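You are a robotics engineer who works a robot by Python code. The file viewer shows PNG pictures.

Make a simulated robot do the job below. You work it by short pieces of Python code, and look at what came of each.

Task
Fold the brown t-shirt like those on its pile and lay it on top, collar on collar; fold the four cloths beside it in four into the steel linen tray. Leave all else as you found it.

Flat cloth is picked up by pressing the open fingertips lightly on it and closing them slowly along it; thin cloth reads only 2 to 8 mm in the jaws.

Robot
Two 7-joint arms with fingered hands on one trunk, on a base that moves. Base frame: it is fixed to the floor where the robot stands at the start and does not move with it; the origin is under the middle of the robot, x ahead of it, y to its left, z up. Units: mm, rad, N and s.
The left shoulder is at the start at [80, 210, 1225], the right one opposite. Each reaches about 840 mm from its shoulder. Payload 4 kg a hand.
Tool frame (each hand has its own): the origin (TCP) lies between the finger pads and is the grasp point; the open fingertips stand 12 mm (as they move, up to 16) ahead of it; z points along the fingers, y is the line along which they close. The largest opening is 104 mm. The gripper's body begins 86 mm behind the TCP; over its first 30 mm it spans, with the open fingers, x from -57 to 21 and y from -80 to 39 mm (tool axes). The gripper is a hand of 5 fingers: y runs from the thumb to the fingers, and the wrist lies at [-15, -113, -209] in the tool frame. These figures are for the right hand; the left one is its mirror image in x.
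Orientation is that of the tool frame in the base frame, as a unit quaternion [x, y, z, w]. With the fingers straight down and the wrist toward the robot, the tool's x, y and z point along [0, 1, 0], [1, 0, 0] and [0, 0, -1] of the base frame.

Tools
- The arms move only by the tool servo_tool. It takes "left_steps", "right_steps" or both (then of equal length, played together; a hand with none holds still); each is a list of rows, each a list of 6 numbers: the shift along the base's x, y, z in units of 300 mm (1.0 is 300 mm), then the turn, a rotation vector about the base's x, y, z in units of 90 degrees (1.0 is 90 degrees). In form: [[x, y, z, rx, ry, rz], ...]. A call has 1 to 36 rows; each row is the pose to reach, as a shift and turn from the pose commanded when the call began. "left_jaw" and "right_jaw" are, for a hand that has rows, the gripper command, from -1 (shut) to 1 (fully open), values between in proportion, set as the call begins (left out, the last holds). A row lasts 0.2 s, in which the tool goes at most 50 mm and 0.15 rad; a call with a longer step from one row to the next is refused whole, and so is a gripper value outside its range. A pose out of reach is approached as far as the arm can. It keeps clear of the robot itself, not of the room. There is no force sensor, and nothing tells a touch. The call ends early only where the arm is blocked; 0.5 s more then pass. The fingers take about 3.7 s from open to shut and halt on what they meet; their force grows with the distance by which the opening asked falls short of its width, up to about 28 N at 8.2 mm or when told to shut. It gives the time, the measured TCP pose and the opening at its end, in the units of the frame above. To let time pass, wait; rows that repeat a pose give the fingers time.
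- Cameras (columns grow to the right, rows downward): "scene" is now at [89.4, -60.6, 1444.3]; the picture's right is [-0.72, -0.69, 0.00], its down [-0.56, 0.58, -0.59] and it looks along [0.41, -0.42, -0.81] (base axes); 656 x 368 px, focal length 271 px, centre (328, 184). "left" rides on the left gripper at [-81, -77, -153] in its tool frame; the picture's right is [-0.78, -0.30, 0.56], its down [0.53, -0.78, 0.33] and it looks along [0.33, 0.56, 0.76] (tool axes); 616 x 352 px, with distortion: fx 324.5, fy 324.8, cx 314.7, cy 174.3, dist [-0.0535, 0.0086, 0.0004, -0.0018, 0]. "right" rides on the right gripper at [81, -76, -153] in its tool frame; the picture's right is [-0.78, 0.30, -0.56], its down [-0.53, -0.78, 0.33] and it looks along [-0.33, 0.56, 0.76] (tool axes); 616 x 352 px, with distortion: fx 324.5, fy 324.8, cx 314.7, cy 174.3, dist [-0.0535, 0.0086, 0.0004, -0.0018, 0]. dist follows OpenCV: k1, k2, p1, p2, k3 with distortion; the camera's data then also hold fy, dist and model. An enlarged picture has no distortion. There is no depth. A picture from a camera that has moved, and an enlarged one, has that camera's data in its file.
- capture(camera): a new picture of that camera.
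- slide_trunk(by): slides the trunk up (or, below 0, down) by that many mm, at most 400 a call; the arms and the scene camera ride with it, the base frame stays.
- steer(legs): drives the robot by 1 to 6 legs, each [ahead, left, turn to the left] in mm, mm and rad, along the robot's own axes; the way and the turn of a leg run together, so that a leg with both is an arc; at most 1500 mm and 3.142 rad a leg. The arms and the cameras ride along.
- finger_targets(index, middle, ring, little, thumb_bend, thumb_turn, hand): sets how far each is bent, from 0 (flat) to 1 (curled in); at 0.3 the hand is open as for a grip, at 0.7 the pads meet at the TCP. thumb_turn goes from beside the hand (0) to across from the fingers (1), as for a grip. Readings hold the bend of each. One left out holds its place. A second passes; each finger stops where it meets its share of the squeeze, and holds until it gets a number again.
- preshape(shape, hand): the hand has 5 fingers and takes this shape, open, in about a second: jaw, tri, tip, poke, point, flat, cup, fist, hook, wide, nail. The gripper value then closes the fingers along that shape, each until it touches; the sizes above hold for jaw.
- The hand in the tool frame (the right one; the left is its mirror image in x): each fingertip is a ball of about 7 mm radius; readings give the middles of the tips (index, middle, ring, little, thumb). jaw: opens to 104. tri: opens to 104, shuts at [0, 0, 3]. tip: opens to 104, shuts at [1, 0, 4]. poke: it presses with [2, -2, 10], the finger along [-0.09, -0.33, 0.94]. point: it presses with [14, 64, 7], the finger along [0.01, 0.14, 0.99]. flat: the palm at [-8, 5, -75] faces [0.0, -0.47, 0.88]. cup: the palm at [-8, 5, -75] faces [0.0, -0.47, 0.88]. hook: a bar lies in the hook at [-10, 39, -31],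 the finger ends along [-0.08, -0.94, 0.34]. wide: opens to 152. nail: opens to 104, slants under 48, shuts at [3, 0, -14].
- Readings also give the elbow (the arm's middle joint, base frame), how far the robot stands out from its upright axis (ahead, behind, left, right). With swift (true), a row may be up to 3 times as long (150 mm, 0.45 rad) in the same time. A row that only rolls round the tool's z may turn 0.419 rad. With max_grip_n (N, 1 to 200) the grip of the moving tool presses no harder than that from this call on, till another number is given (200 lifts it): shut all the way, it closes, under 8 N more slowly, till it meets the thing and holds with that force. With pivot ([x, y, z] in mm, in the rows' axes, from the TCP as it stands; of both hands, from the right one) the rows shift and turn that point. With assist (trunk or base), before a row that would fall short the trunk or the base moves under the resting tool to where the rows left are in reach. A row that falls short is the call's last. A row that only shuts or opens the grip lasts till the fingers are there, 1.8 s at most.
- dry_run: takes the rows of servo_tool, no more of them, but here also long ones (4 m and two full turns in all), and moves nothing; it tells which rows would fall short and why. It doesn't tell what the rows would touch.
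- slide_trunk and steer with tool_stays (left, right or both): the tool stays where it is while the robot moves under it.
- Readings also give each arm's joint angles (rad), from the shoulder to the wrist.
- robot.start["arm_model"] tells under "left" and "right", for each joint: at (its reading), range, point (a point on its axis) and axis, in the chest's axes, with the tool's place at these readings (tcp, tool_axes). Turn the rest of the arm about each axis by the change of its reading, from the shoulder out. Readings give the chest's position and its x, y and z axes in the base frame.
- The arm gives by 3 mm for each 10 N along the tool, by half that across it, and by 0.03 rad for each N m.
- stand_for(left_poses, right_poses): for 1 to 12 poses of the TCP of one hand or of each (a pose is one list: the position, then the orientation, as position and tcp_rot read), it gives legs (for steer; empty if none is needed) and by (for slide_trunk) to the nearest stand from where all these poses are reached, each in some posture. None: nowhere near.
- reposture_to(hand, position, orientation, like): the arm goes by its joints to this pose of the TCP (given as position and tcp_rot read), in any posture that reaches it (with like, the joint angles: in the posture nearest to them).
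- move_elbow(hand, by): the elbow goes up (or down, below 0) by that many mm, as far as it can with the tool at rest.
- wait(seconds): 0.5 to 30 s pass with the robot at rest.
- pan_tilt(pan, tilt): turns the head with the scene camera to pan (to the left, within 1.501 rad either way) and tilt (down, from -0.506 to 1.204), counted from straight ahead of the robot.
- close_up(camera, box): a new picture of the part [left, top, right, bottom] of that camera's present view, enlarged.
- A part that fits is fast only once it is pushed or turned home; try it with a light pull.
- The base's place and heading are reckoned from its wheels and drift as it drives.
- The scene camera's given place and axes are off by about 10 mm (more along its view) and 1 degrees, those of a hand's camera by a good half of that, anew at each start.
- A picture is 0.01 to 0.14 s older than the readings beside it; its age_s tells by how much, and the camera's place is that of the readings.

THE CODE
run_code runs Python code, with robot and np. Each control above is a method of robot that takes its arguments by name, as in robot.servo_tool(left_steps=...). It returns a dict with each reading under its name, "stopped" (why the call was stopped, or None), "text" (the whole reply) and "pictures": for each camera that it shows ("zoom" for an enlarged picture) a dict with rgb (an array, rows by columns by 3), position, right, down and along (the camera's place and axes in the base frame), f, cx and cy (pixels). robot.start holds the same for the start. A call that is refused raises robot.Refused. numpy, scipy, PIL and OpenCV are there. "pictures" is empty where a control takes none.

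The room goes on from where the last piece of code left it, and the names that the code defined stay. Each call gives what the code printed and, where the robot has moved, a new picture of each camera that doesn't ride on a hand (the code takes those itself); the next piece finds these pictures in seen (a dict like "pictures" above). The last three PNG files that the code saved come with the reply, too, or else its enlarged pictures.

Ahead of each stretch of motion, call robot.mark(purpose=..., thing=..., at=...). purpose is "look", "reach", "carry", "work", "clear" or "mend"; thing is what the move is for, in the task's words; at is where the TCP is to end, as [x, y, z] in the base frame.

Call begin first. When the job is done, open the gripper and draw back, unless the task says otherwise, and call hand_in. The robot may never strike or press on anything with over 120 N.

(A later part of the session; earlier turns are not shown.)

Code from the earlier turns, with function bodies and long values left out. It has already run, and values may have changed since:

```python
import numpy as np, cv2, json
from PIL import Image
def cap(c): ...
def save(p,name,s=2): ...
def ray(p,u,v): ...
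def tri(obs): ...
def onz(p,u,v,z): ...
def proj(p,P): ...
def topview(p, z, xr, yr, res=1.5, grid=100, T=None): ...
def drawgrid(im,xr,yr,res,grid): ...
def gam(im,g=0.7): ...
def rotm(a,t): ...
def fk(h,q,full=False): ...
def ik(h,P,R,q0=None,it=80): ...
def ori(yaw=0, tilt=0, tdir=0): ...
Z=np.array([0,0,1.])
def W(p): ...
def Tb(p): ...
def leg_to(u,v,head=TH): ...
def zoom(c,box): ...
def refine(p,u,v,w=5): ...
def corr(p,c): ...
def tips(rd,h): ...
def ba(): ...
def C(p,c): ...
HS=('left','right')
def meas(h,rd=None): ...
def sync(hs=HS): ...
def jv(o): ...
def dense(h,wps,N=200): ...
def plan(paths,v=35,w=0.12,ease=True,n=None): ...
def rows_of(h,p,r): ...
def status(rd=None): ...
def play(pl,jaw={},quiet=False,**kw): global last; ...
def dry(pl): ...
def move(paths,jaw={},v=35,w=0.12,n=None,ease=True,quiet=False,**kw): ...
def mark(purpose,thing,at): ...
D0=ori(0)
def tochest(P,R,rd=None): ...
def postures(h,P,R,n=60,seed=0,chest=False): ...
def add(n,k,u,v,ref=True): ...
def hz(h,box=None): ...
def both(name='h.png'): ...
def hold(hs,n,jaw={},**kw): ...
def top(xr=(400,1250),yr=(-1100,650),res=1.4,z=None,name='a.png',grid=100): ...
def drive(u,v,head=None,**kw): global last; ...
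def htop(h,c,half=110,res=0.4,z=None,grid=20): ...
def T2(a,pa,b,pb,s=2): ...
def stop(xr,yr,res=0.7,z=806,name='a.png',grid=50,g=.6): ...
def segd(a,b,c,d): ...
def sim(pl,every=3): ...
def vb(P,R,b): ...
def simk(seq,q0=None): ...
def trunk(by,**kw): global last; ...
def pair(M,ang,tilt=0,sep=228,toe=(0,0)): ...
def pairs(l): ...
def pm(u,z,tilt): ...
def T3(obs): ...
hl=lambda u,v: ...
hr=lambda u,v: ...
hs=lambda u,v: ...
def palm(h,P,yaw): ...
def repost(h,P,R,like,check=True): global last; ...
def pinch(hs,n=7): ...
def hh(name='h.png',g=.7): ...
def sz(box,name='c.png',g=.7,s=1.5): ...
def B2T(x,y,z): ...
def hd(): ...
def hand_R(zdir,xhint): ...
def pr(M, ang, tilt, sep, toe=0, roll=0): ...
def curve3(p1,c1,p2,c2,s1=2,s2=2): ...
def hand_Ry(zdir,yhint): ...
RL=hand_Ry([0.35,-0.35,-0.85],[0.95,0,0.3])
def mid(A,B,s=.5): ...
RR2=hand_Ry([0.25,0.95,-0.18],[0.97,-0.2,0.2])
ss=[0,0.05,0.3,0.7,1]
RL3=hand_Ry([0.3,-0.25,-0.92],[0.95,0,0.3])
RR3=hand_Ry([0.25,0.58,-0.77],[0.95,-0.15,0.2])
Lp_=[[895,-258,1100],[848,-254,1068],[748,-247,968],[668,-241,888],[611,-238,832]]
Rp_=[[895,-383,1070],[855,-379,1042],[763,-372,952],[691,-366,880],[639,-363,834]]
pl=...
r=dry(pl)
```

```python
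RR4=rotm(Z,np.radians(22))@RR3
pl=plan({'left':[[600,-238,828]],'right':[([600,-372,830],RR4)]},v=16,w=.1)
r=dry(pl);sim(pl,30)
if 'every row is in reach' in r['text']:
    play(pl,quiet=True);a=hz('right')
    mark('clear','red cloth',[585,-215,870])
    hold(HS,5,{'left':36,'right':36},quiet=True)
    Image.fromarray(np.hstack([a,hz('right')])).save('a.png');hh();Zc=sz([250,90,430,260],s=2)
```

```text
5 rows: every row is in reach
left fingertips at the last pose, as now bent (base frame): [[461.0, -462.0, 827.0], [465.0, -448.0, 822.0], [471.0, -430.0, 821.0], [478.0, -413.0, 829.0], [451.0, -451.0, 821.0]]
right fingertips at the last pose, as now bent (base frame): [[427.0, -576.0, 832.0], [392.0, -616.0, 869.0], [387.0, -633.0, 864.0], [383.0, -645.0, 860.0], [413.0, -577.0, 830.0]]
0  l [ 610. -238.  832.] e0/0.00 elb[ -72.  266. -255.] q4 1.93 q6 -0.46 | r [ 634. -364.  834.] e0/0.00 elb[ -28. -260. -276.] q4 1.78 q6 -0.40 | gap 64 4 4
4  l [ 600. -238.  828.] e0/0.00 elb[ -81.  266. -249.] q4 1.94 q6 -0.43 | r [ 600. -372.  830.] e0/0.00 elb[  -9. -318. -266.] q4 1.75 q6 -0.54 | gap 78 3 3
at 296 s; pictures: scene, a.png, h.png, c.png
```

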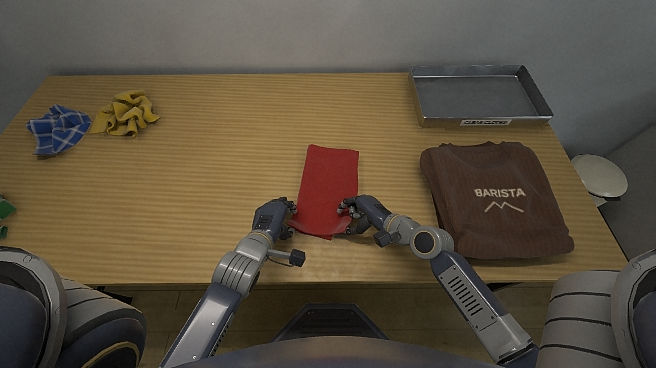

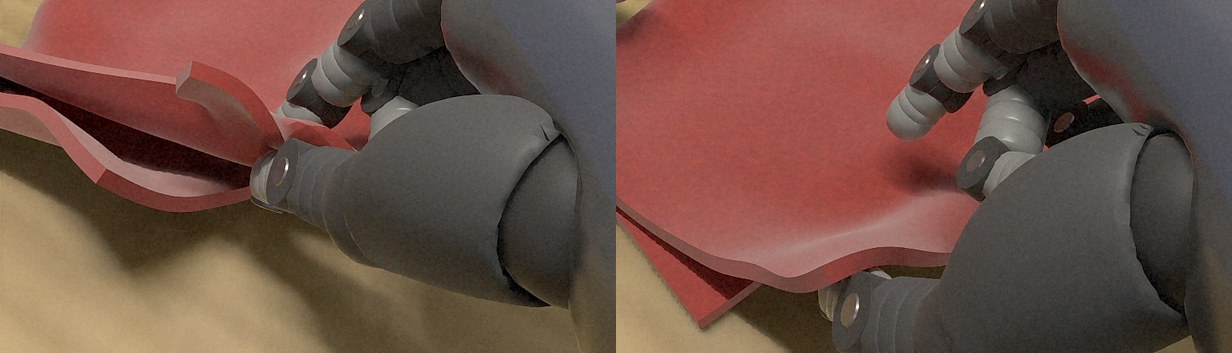

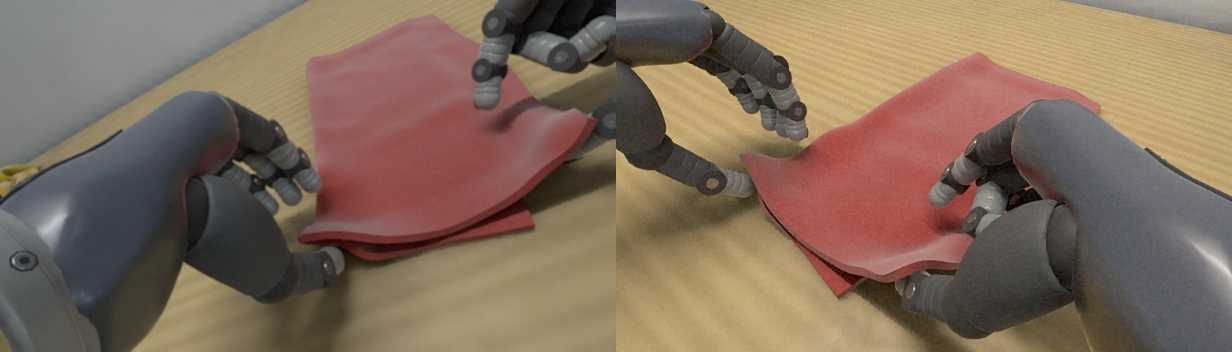

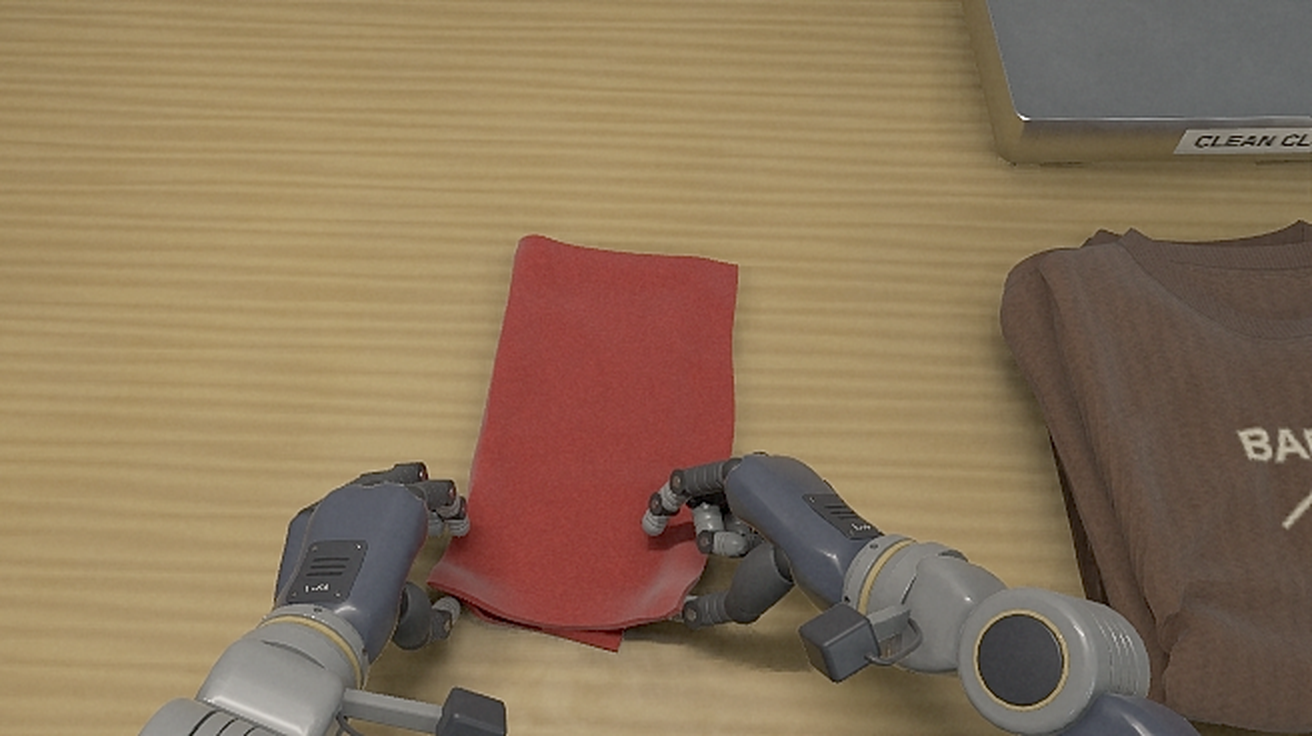

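```python
move({'left':[[588,-222,832],([600,-190,880],mid(RL3,D0)),([640,-170,930],D0)],'right':[[582,-402,832],([595,-435,880],mid(RR4,D0)),([640,-460,930],D0)]},v=28)
p=stop((500,950),(-520,-120),0.55)
Zc=sz([260,120,410,260],s=2);hh()
```

```text
left [ 639.4 -169.6  930.3] err [-0.6  0.4  0.3] [-0.003 -0.005 -0.004] open 36.7 elbow [ 284. -126.  960.] q [-0.5  -0.01  0.39  2.16 -0.06 -1.5   0.09]
right [ 640.1 -458.3  930. ] err [0.1 1.7 0. ] [ 0.001  0.002 -0.002] open 37.8 elbow [ 296. -547.  959.] q [-0.86  0.04  0.53  2.11 -0.21 -1.53  0.26]
t 298.4 base [ 227. -338.] -0.3 chest z 1259.2 stopped None
at 298 s; pictures: scene, a.png, c.png, h.png
```

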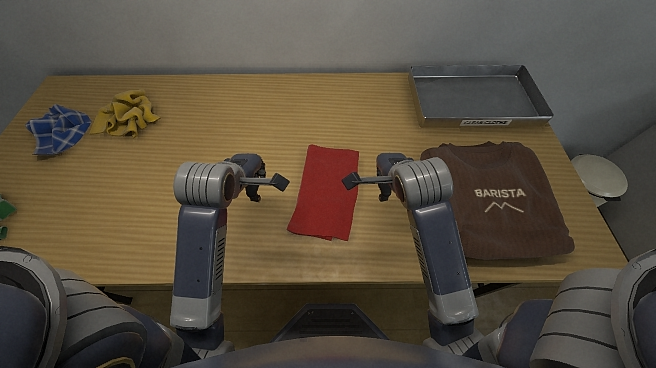

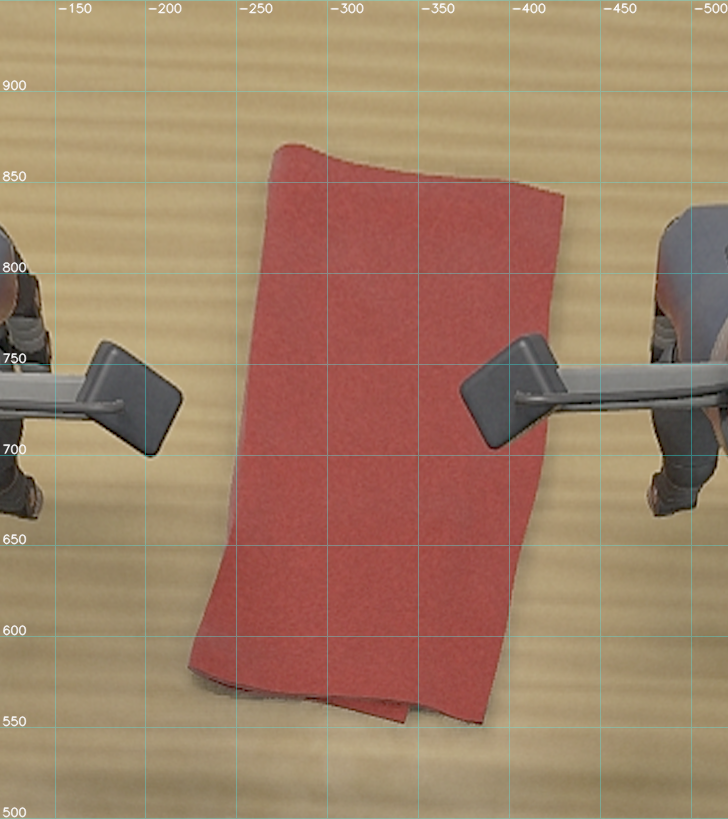

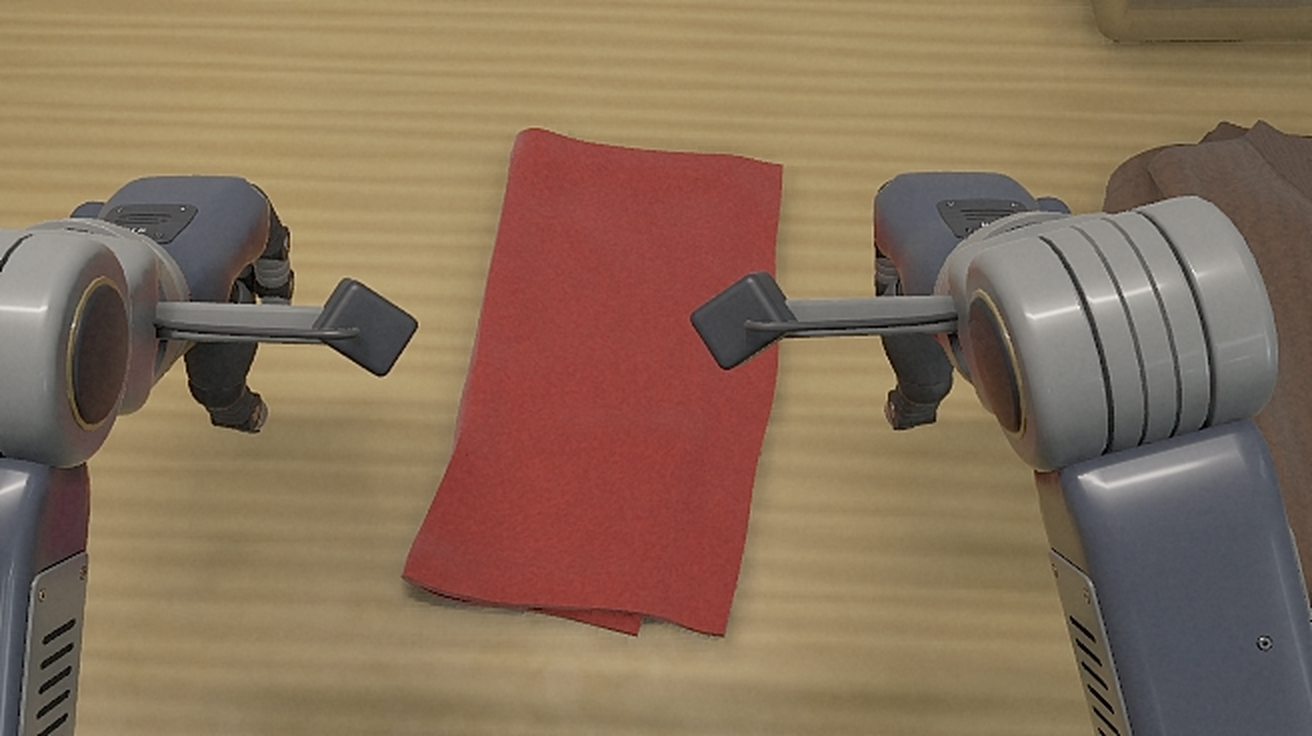

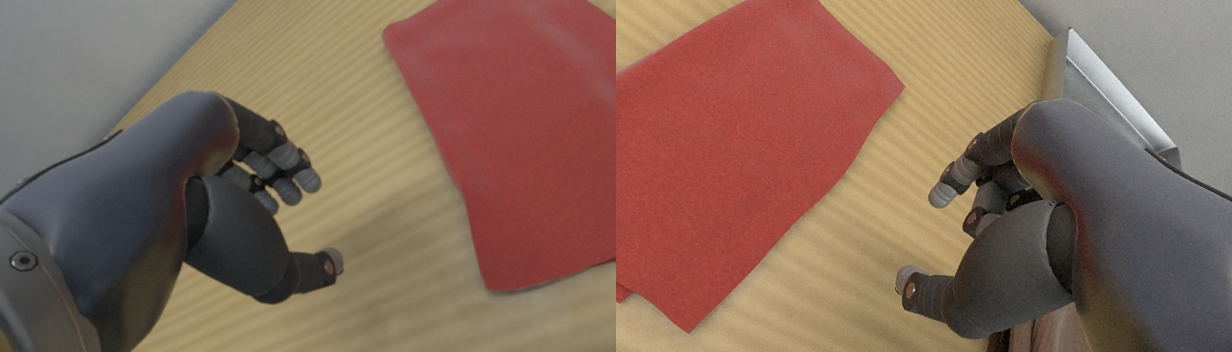

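```python
aa=np.array([0.988,-0.153,0]);nn=np.array([0.153,0.988,0])
PF=np.array([810,-409,810.]);PN=np.array([590,-377,810.])
OF=ori(5,0,0);ON=ori(-30,0,0)
pl=plan({'left':[(PN+[0,60,80],mid(D0,ON,.7)),(PN+[0,0,25],ON)],'right':[(PF+[-40,-10,90],OF),(PF+[0,0,25],OF)]})
r=dry(pl);sim(pl,3)
b=(227,-338,0,1259)
simk([(b,{'left':(PN+[0,0,25],ON),'right':(PF+[0,0,25],OF)}),(b,{'left':(PN,ON),'right':(PF,OF)}),(b,{'left':(PN+96*nn+[0,0,90],ON),'right':(PF+96*nn+[0,0,90],OF)})])
```

```text
8 rows: every row is in reach
left fingertips at the last pose, as now bent (base frame): [[406.0, -601.0, 831.0], [420.0, -591.0, 831.0], [433.0, -581.0, 835.0], [446.0, -574.0, 848.0], [380.0, -556.0, 832.0]]
right fingertips at the last pose, as now bent (base frame): [[611.0, -700.0, 831.0], [580.0, -699.0, 882.0], [572.0, -714.0, 891.0], [568.0, -724.0, 897.0], [562.0, -684.0, 832.0]]
0  l [ 632. -185.  929.] e0/0.00 elb[  53.  218. -300.] q4 2.16 q6 -1.50 | r [ 655. -455.  930.] e0/0.00 elb[  80. -192. -300.] q4 2.06 q6 -1.51 | gap 66 4 4
3  l [ 594. -284.  905.] e0/0.00 elb[  40.  240. -297.] q4 2.13 q6 -1.41 | r [ 744. -426.  912.] e0/0.00 elb[ 142. -136. -284.] q4 1.69 q6 -1.37 | gap 50 4 1
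6  l [ 590. -367.  847.] e0/0.00 elb[  57.  232. -299.] q4 1.86 q6 -1.20 | r [ 804. -410.  850.] e0/0.00 elb[ 173. -122. -271.] q4 1.32 q6 -1.10 | gap -18 4 1
7  l [ 590. -377.  835.] e0/0.00 elb[  59.  230. -299.] q4 1.81 q6 -1.16 | r [ 810. -409.  835.] e0/0.00 elb[ 176. -122. -270.] q4 1.26 q6 -1.05 | gap -23 4 1
(227, -338, 0, 1259)  l [ 363.  -39. -424.] e0/0.00 elb[  61.  227. -300.] q4 1.80 q6 -1.16 | r [ 583.  -71. -424.] e0/0.00 elb[ 177. -122. -270.] q4 1.26 q6 -1.05 | gap -25 4 1
(227, -338, 0, 1259)  l [ 363.  -39. -449.] e0/0.00 elb[  57.  232. -299.] q4 1.74 q6 -1.08 | r [ 583.  -71. -449.] e0/0.00 elb[ 174. -125. -272.] q4 1.19 q6 -0.97 | gap -24 4 1
(227, -338, 0, 1259)  l [ 378.   56. -359.] e0/0.00 elb[  47.  229. -299.] q4 2.07 q6 -1.38 | r [ 598.   24. -359.] e0/0.00 elb[ 208.  -76. -236.] q4 1.15 q6 -1.17 | gap -14 4 1
at 298 s; pictures: scene
```

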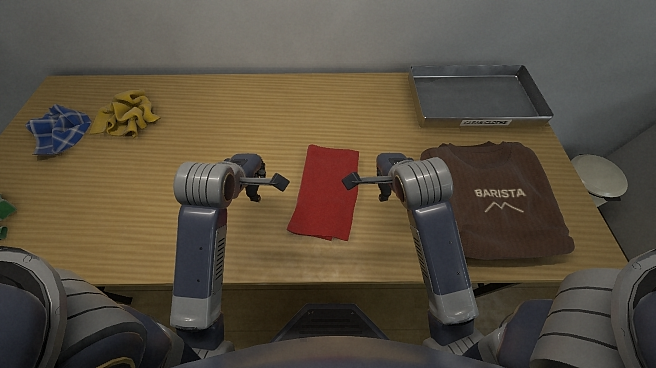

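```python
for yl,yr_,tl,tr in [(-50,30,0,0),(-45,35,10,10),(-40,25,15,15),(-55,40,0,0)]:
    ON=ori(yl,tl,-98);OF=ori(yr_,tr,82);print(yl,yr_,tl,tr)
    simk([(b,{'left':(PN+[0,0,25],ON),'right':(PF+[0,0,25],OF)}),(b,{'left':(PN+96*nn+[0,0,90],ON),'right':(PF+96*nn+[0,0,90],OF)})])
```

```text
-50 30 0 0
(227, -338, 0, 1259)  l [ 363.  -39. -424.] e0/0.00 elb[  64.  221. -300.] q4 1.78 q6 -1.17 | r [ 583.  -71. -424.] e0/0.00 elb[ 196. -130. -265.] q4 1.21 q6 -1.13 | gap 29 4 1
(227, -338, 0, 1259)  l [ 378.   56. -359.] e0/0.00 elb[  63.  213. -300.] q4 2.01 q6 -1.49 | r [ 598.   24. -359.] e0/0.00 elb[ 222.  -90. -236.] q4 1.15 q6 -1.19 | gap 35 4 1
-45 35 10 10
(227, -338, 0, 1259)  l [ 363.  -39. -424.] e0/0.00 elb[  45.  235. -298.] q4 1.79 q6 -1.03 | r [ 583.  -71. -424.] e0/0.00 elb[ 198. -139. -266.] q4 1.17 q6 -1.15 | gap 59 4 1
(227, -338, 0, 1259)  l [ 378.   56. -359.] e0/0.00 elb[  46.  222. -299.] q4 2.00 q6 -1.39 | r [ 598.   24. -359.] e0/0.00 elb[ 218. -103. -244.] q4 1.17 q6 -1.16 | gap 66 4 1
-40 25 15 15
(227, -338, 0, 1259)  l [ 363.  -39. -424.] e0/0.00 elb[  36.  242. -296.] q4 1.80 q6 -0.96 | r [ 583.  -71. -424.] e0/0.00 elb[ 183. -141. -273.] q4 1.22 q6 -1.07 | gap 67 4 1
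(227, -338, 0, 1259)  l [ 378.   56. -359.] e0/0.00 elb[  35.  228. -297.] q4 2.00 q6 -1.33 | r [ 598.   24. -359.] e0/0.00 elb[ 203. -105. -252.] q4 1.23 q6 -1.09 | gap 73 4 1
-55 40 0 0
(227, -338, 0, 1259)  l [ 363.  -39. -424.] e0/0.00 elb[  67.  217. -300.] q4 1.77 q6 -1.20 | r [ 583.  -71. -424.] e0/0.00 elb[ 209. -132. -259.] q4 1.15 q6 -1.19 | gap 43 4 1
(227, -338, 0, 1259)  l [ 378.   56. -359.] e0/0.00 elb[  70.  208. -301.] q4 1.99 q6 -1.53 | r [ 598.   24. -359.] e0/0.00 elb[ 233.  -94. -231.] q4 1.10 q6 -1.23 | gap 49 4 1
at 298 s; pictures: none, as the robot has not moved
```

```python
def oy(h,yaw,roll=0,tilt=0):
    # roll>0: wrist leans outward, about the closing line; tilt>0: fingers lean along the closing line
    s=1 if h=='right' else -1
    return ori(yaw,tilt,yaw)@rotm([0,1,0],np.radians(s*roll))
ON=oy('left',-42,14);OF=oy('right',25,14);print(ON.round(2),OF.round(2))
pl=plan({'left':[(PN+[10,70,80],mid(D0,ON,.7)),(PN+[0,0,22],ON)],'right':[(PF+[-40,-15,80],OF),(PF+[0,0,22],OF)]})
r=dry(pl);sim(pl,3)
if 'every row is in reach' in r['text']:
    mark('mend','red cloth',PN)
    last=robot.preshape(shape='tip',hand='left')
    play(pl,{'left':31,'right':31})
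    Image.fromarray(np.hstack([htop('left',PN,90,0.3),htop('right',PF,90,0.3)])).save('a.png');hh()
    print(Tb(tips(last,'left')).round(0)[[0,4]],Tb(tips(last,'right')).round(0)[[0,4]])
```

```text
[[ 0.65  0.74 -0.16]
 [ 0.72 -0.67 -0.18]
 [-0.24  0.   -0.97]] [[-0.41  0.91 -0.1 ]
 [ 0.88  0.42  0.22]
 [ 0.24  0.   -0.97]]
9 rows: every row is in reach
left fingertips at the last pose, as now bent (base frame): [[400.0, -603.0, 830.0], [416.0, -597.0, 826.0], [430.0, -589.0, 826.0], [447.0, -583.0, 835.0], [384.0, -554.0, 829.0]]
right fingertips at the last pose, as now bent (base frame): [[612.0, -690.0, 828.0], [583.0, -712.0, 875.0], [581.0, -730.0, 880.0], [580.0, -742.0, 883.0], [560.0, -692.0, 829.0]]
0  l [ 635. -183.  929.] e0/0.00 elb[  56.  215. -300.] q4 2.15 q6 -1.51 | r [ 654. -456.  929.] e0/0.00 elb[  79. -193. -300.] q4 2.06 q6 -1.51 | gap 77 4 4
3  l [ 609. -266.  908.] e0/0.00 elb[  46.  226. -299.] q4 2.10 q6 -1.43 | r [ 738. -434.  908.] e0/0.00 elb[ 152. -142. -283.] q4 1.68 q6 -1.43 | gap 118 2 4
6  l [ 593. -347.  862.] e0/0.00 elb[  53.  224. -299.] q4 1.89 q6 -1.27 | r [ 795. -415.  862.] e0/0.00 elb[ 202. -131. -262.] q4 1.27 q6 -1.30 | gap 73 4 1
8  l [ 590. -377.  832.] e0/0.00 elb[  60.  220. -300.] q4 1.75 q6 -1.17 | r [ 810. -409.  832.] e0/0.00 elb[ 210. -131. -258.] q4 1.13 q6 -1.19 | gap 52 4 1
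left [ 589.1 -376.3  832. ] err [-0.9  0.7  0. ] [-0.003 -0.002 -0.001] open 30.7 elbow [ 286. -119.  960.] q [-0.65 -0.02  0.18  1.76  0.39 -1.17 -0.23]
right [ 810.  -407.3  831.6] err [ 0.   1.7 -0.4] [ 0.003  0.006 -0.002] open 28.6 elbow [ 438. -474. 1000.] q [-0.46  0.58  0.64  1.13  0.21 -1.19 -0.57]
t 301.7 base [ 227. -338.] -0.3 chest z 1259.3 stopped None
[[ 605. -391.  829.]
 [ 572. -362.  830.]] [[ 830. -397.  828.]
 [ 788. -417.  829.]]
at 302 s; pictures: scene, a.png, h.png
```

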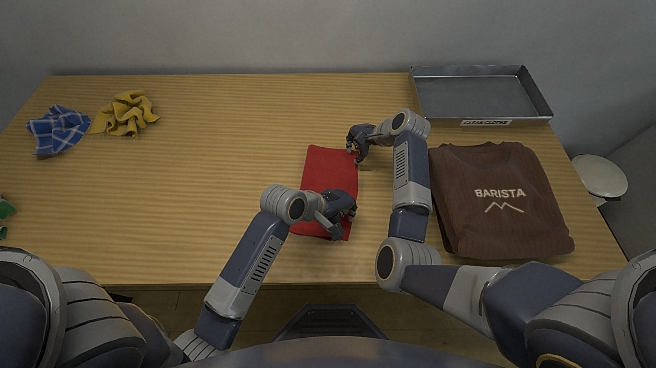

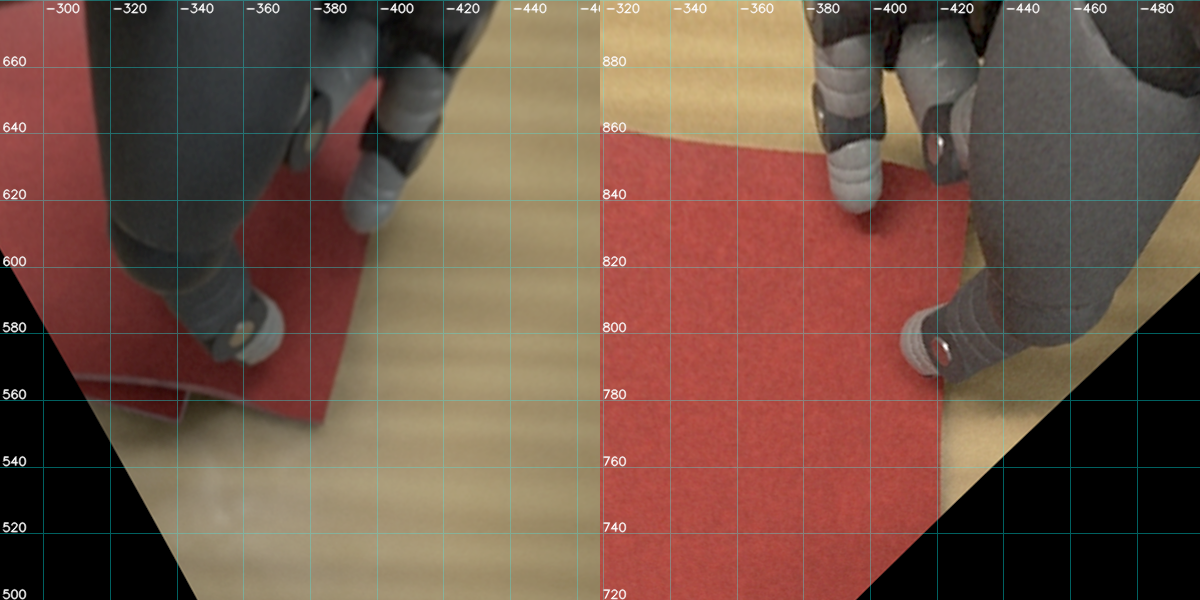

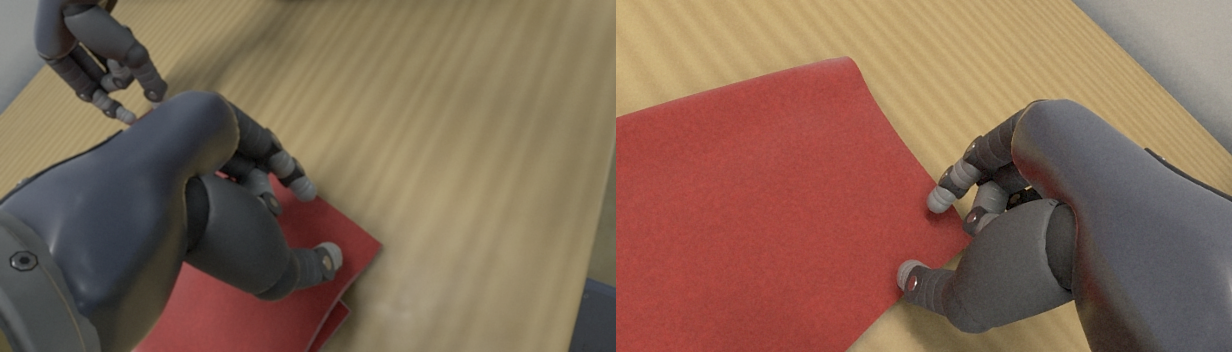

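```python
PN=np.array([591,-375,809.5]);PF=np.array([810,-409,809.5])
move({'left':[PN],'right':[PF]},v=10)
pinch(HS,8)
move({'left':[PN+8*nn+[0,0,30]],'right':[PF+8*nn+[0,0,30]]},v=12)
both('a.png');hh();Zc=sz([260,120,410,260],s=2)
```

```text
left [ 590.1 -374.8  813.7] err [-0.9  0.2  4.2] [-0.007 -0.007 -0.   ] open 31.4 elbow [ 283. -117.  960.] q [-0.65 -0.03  0.19  1.7   0.4  -1.1  -0.26]
right [ 811.4 -407.1  815.9] err [1.4 1.9 6.4] [ 0.008 -0.004 -0.003] open 29.3 elbow [ 437. -475. 1000.] q [-0.44  0.58  0.64  1.08  0.23 -1.13 -0.6 ]
t 302.5 base [ 227. -338.] -0.3 chest z 1259.8 stopped None
left tips [-1.4, 6.9, 4.1] [9.1, -3.4, -52.0] [-1.3, -9.2, 2.0]
right tips [0.3, 19.3, 2.8] [-9.0, -3.6, -46.5] [-1.1, 1.5, 2.2]
left [ 592.1 -366.3  839.5] err [-0.1  0.8  0. ] [-0.003 -0.005  0.001] open 2.0 elbow [ 285. -119.  960.] q [-0.63 -0.02  0.2   1.79  0.4  -1.2  -0.25]
right [ 810.7 -399.5  839.3] err [-0.5  1.6 -0.2] [ 0.001  0.007 -0.   ] open 0.0 elbow [ 439. -471. 1001.] q [-0.47  0.59  0.62  1.14  0.2  -1.2  -0.53]
t 305.7 base [ 227. -338.] -0.3 chest z 1259.2 stopped None
at 306 s; pictures: scene, a.png, h.png, c.png
```

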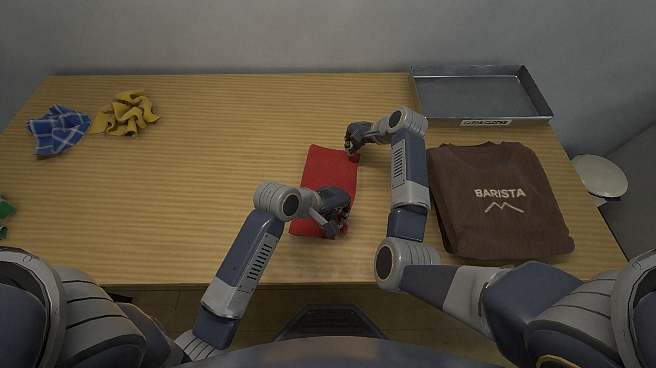

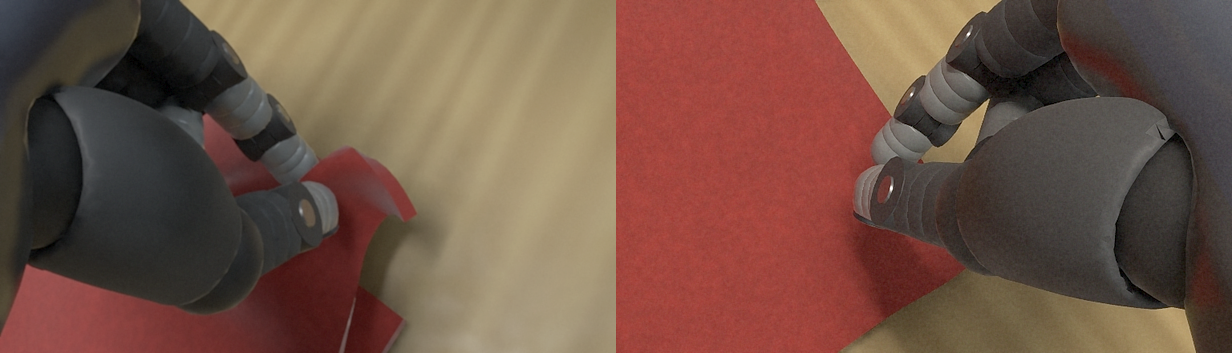

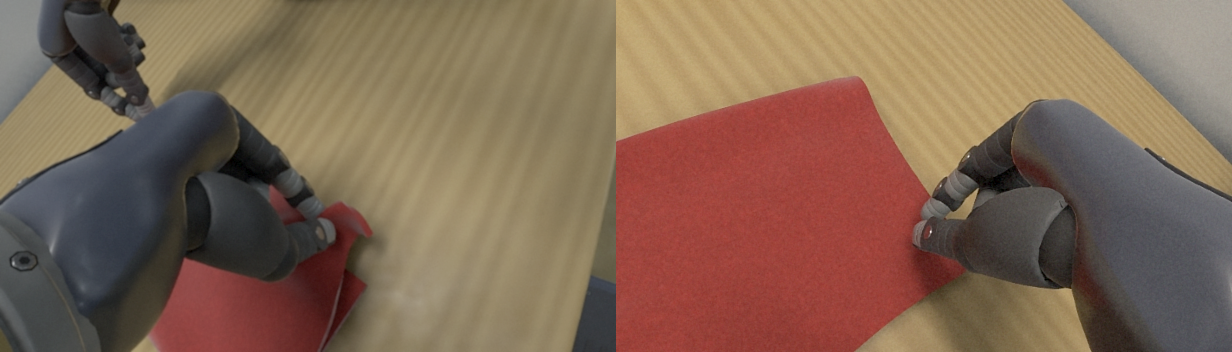

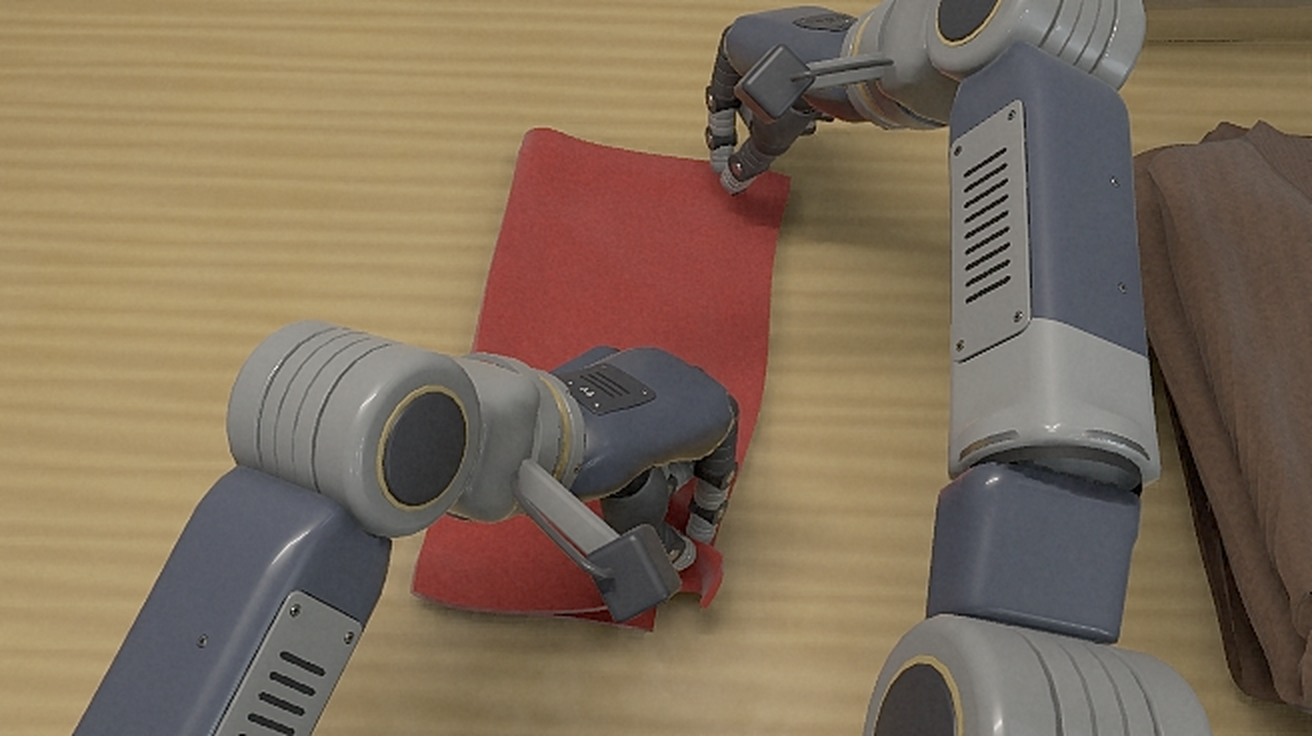

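```python
Image.fromarray(np.hstack([htop('right',[800,-400],90,0.3,z=804),htop('left',[620,-370],90,0.3,z=804)])).save('a.png')
z=zoom('right',[100,40,400,210]);Image.fromarray(gam(z['rgb'],.9)).resize((1232,704),Image.LANCZOS).save('h.png')
for y_ in (0,8):
    OF=oy('right',y_,16);simk([(b,{'right':(np.array([812,-415,830.]),OF)}),(b,{'right':(np.array([812,-415,810.]),OF)}),(b,{'left':(PN+96*nn+[0,0,90],ON),'right':(PF+96*nn+[0,0,90],OF)})])
```

```text
(227, -338, 0, 1259)  l [ 363.  -26. -419.] e0/0.00 elb[  59.  220. -300.] q4 1.78 q6 -1.21 | r [ 585.  -77. -429.] e0/0.00 elb[ 174. -126. -272.] q4 1.26 q6 -1.01 | gap 57 4 1
(227, -338, 0, 1259)  l [ 363.  -26. -419.] e0/0.00 elb[  59.  220. -300.] q4 1.78 q6 -1.21 | r [ 585.  -77. -449.] e0/0.00 elb[ 172. -128. -273.] q4 1.21 q6 -0.95 | gap 57 4 1
(227, -338, 0, 1259)  l [ 379.   58. -360.] e0/0.00 elb[  73.  206. -301.] q4 1.94 q6 -1.55 | r [ 598.   24. -360.] e0/0.00 elb[ 197.  -82. -245.] q4 1.23 q6 -1.11 | gap 62 4 1
(227, -338, 0, 1259)  l [ 363.  -26. -419.] e0/0.00 elb[  59.  220. -300.] q4 1.78 q6 -1.21 | r [ 585.  -77. -429.] e0/0.00 elb[ 186. -129. -269.] q4 1.22 q6 -1.06 | gap 61 4 1
(227, -338, 0, 1259)  l [ 363.  -26. -419.] e0/0.00 elb[  59.  220. -300.] q4 1.78 q6 -1.21 | r [ 585.  -77. -449.] e0/0.00 elb[ 184. -131. -270.] q4 1.17 q6 -1.00 | gap 62 4 1
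(227, -338, 0, 1259)  l [ 379.   58. -360.] e0/0.00 elb[  73.  206. -301.] q4 1.94 q6 -1.55 | r [ 598.   24. -360.] e0/0.00 elb[ 207.  -88. -243.] q4 1.21 q6 -1.13 | gap 68 4 1
at 306 s; pictures: a.png, h.png
```

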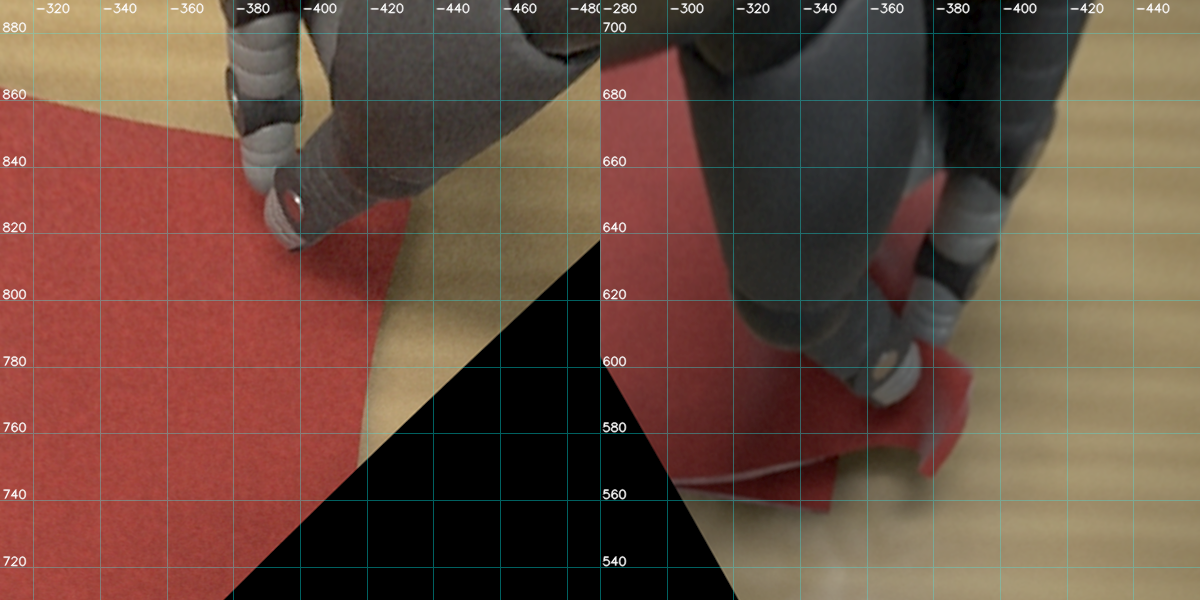

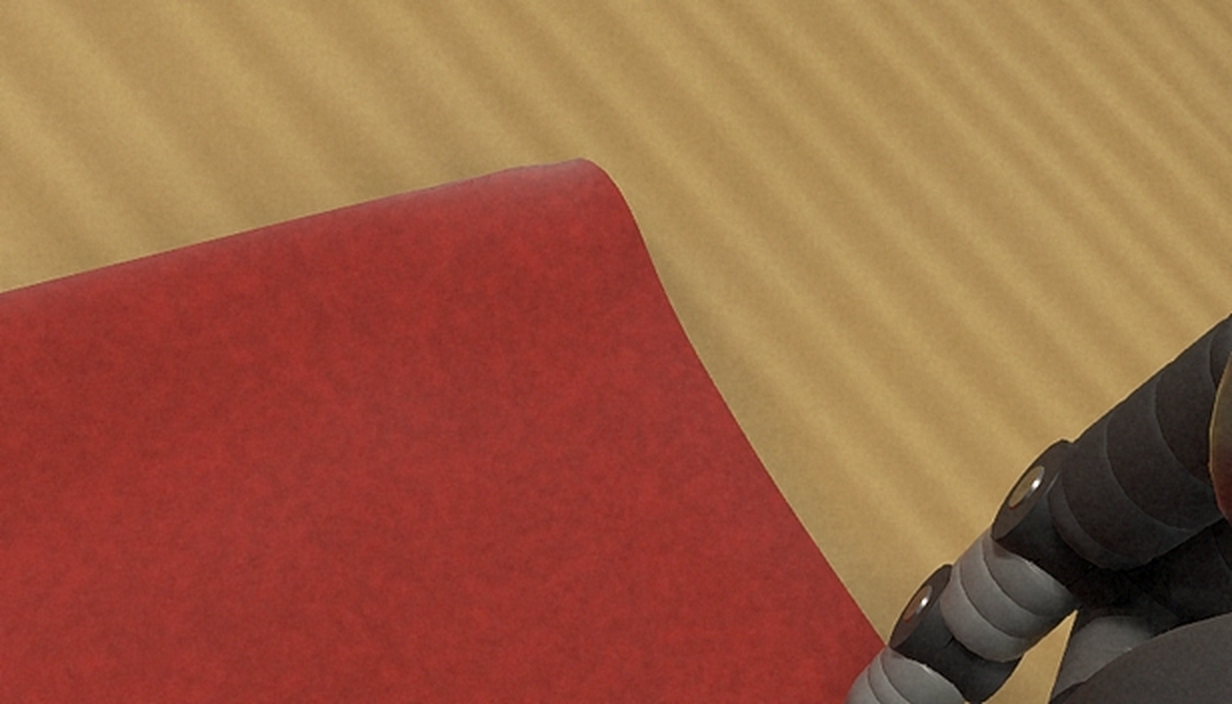

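```python
OF=oy('right',-3,14,2);PF=np.array([801,-414,809.5])
move({'right':[(PF+[0,0,18],OF)]},{'right':33},n=6,quiet=True)
move({'right':[PF]},v=8)
print(Tb(tips(last,'right')).round(1)[[0,4]])
pinch(['right'],8)
move({'right':[PF+8*nn+[0,0,30]]},v=12)
both('a.png');Zc=sz([260,120,410,260],s=2)
```

```text
left [ 590.9 -366.6  839.2] err [-1.3  0.4 -0.3] [-0.003 -0.005  0.001] open 2.0 elbow [ 286. -120.  959.] q [-0.63 -0.02  0.2   1.78  0.4  -1.2  -0.25]
right [ 801.3 -412.9  814.9] err [0.3 1.1 5.4] [ 0.009  0.004 -0.003] open 34.2 elbow [ 378. -472.  978.] q [-0.71  0.41  0.73  1.3  -0.07 -0.92  0.09]
t 308.4 base [ 227. -338.] -0.3 chest z 1258.8 stopped None
[[ 824.2 -412.9  811.4]
 [ 777.2 -410.6  811.2]]
right tips [3.6, -1.9, 1.7] [-8.1, -3.3, -50.0] [1.4, -17.9, 2.1]
left [ 591.9 -366.6  839.2] err [-0.3  0.5 -0.3] [-0.003 -0.005  0.001] open 1.3 elbow [ 285. -119.  959.] q [-0.63 -0.02  0.2   1.79  0.4  -1.2  -0.25]
right [ 802.3 -404.6  839. ] err [ 0.   1.5 -0.5] [ 0.006  0.007 -0.003] open 0.0 elbow [ 383. -467.  980.] q [-0.72  0.44  0.71  1.36 -0.1  -1.    0.12]
t 311.6 base [ 227. -338.] -0.3 chest z 1258.6 stopped None
at 312 s; pictures: scene, a.png, c.png
```

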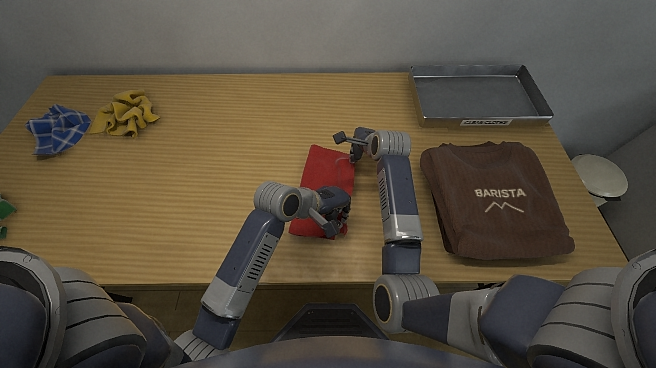

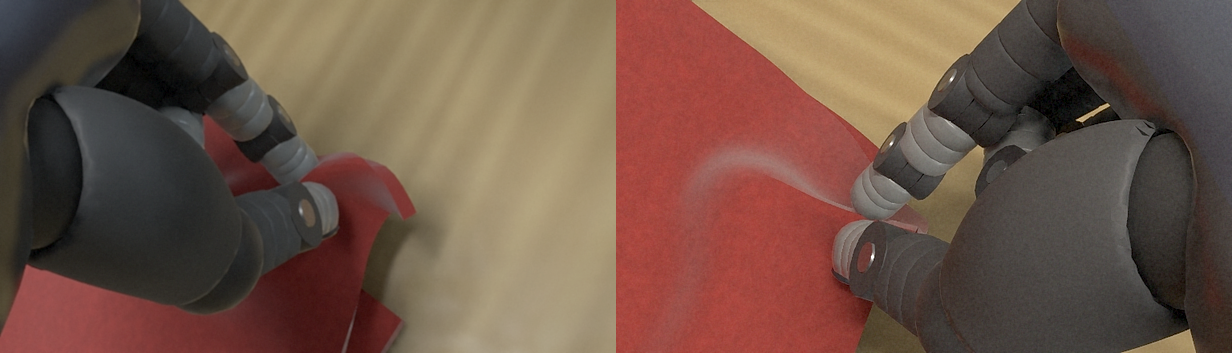

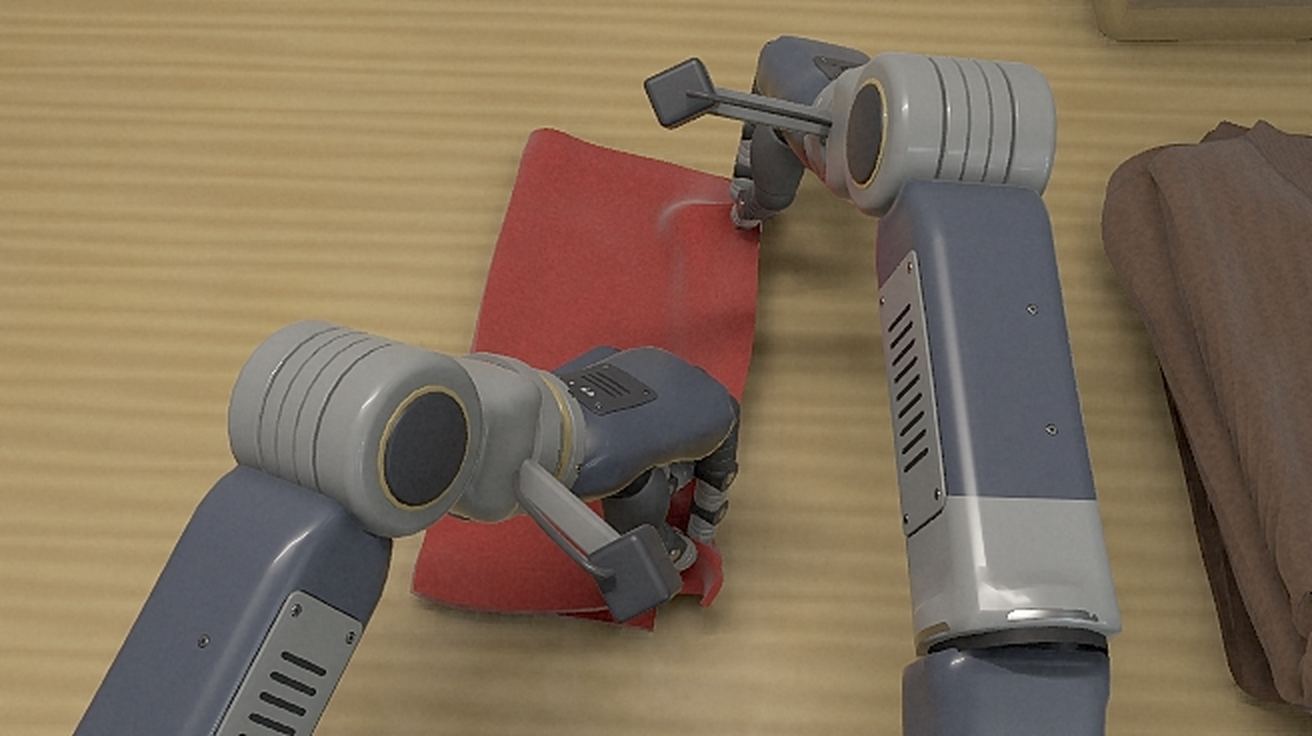

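```python
mark('work','red cloth',PN+42*nn+[0,0,10])
move({h:[P+45*nn+[0,0,68],P+100*nn+[0,0,92]] for h,P in (('left',PN),('right',PF))},v=20)
Image.fromarray(np.hstack([htop('right',[780,-360],110,0.37,z=804),htop('left',[620,-330],110,0.37,z=804)])).save('a.png');hh();Zc=sz([260,120,410,260],s=2)
```

```text
left [ 606.1 -275.8  901.5] err [-0.2  0.4  0. ] [-0.004 -0.003 -0.001] open 1.1 elbow [ 298. -134.  959.] q [-0.44  0.04  0.37  1.96  0.54 -1.56 -0.46]
right [ 816.6 -313.8  901.3] err [ 0.3  1.4 -0.2] [ 0.005  0.009 -0.002] open 0.0 elbow [ 409. -421. 1008.] q [-0.83  0.63  0.65  1.3  -0.33 -1.1   0.32]
t 314.2 base [ 227. -338.] -0.3 chest z 1259.2 stopped None
at 314 s; pictures: scene, a.png, h.png, c.png
```

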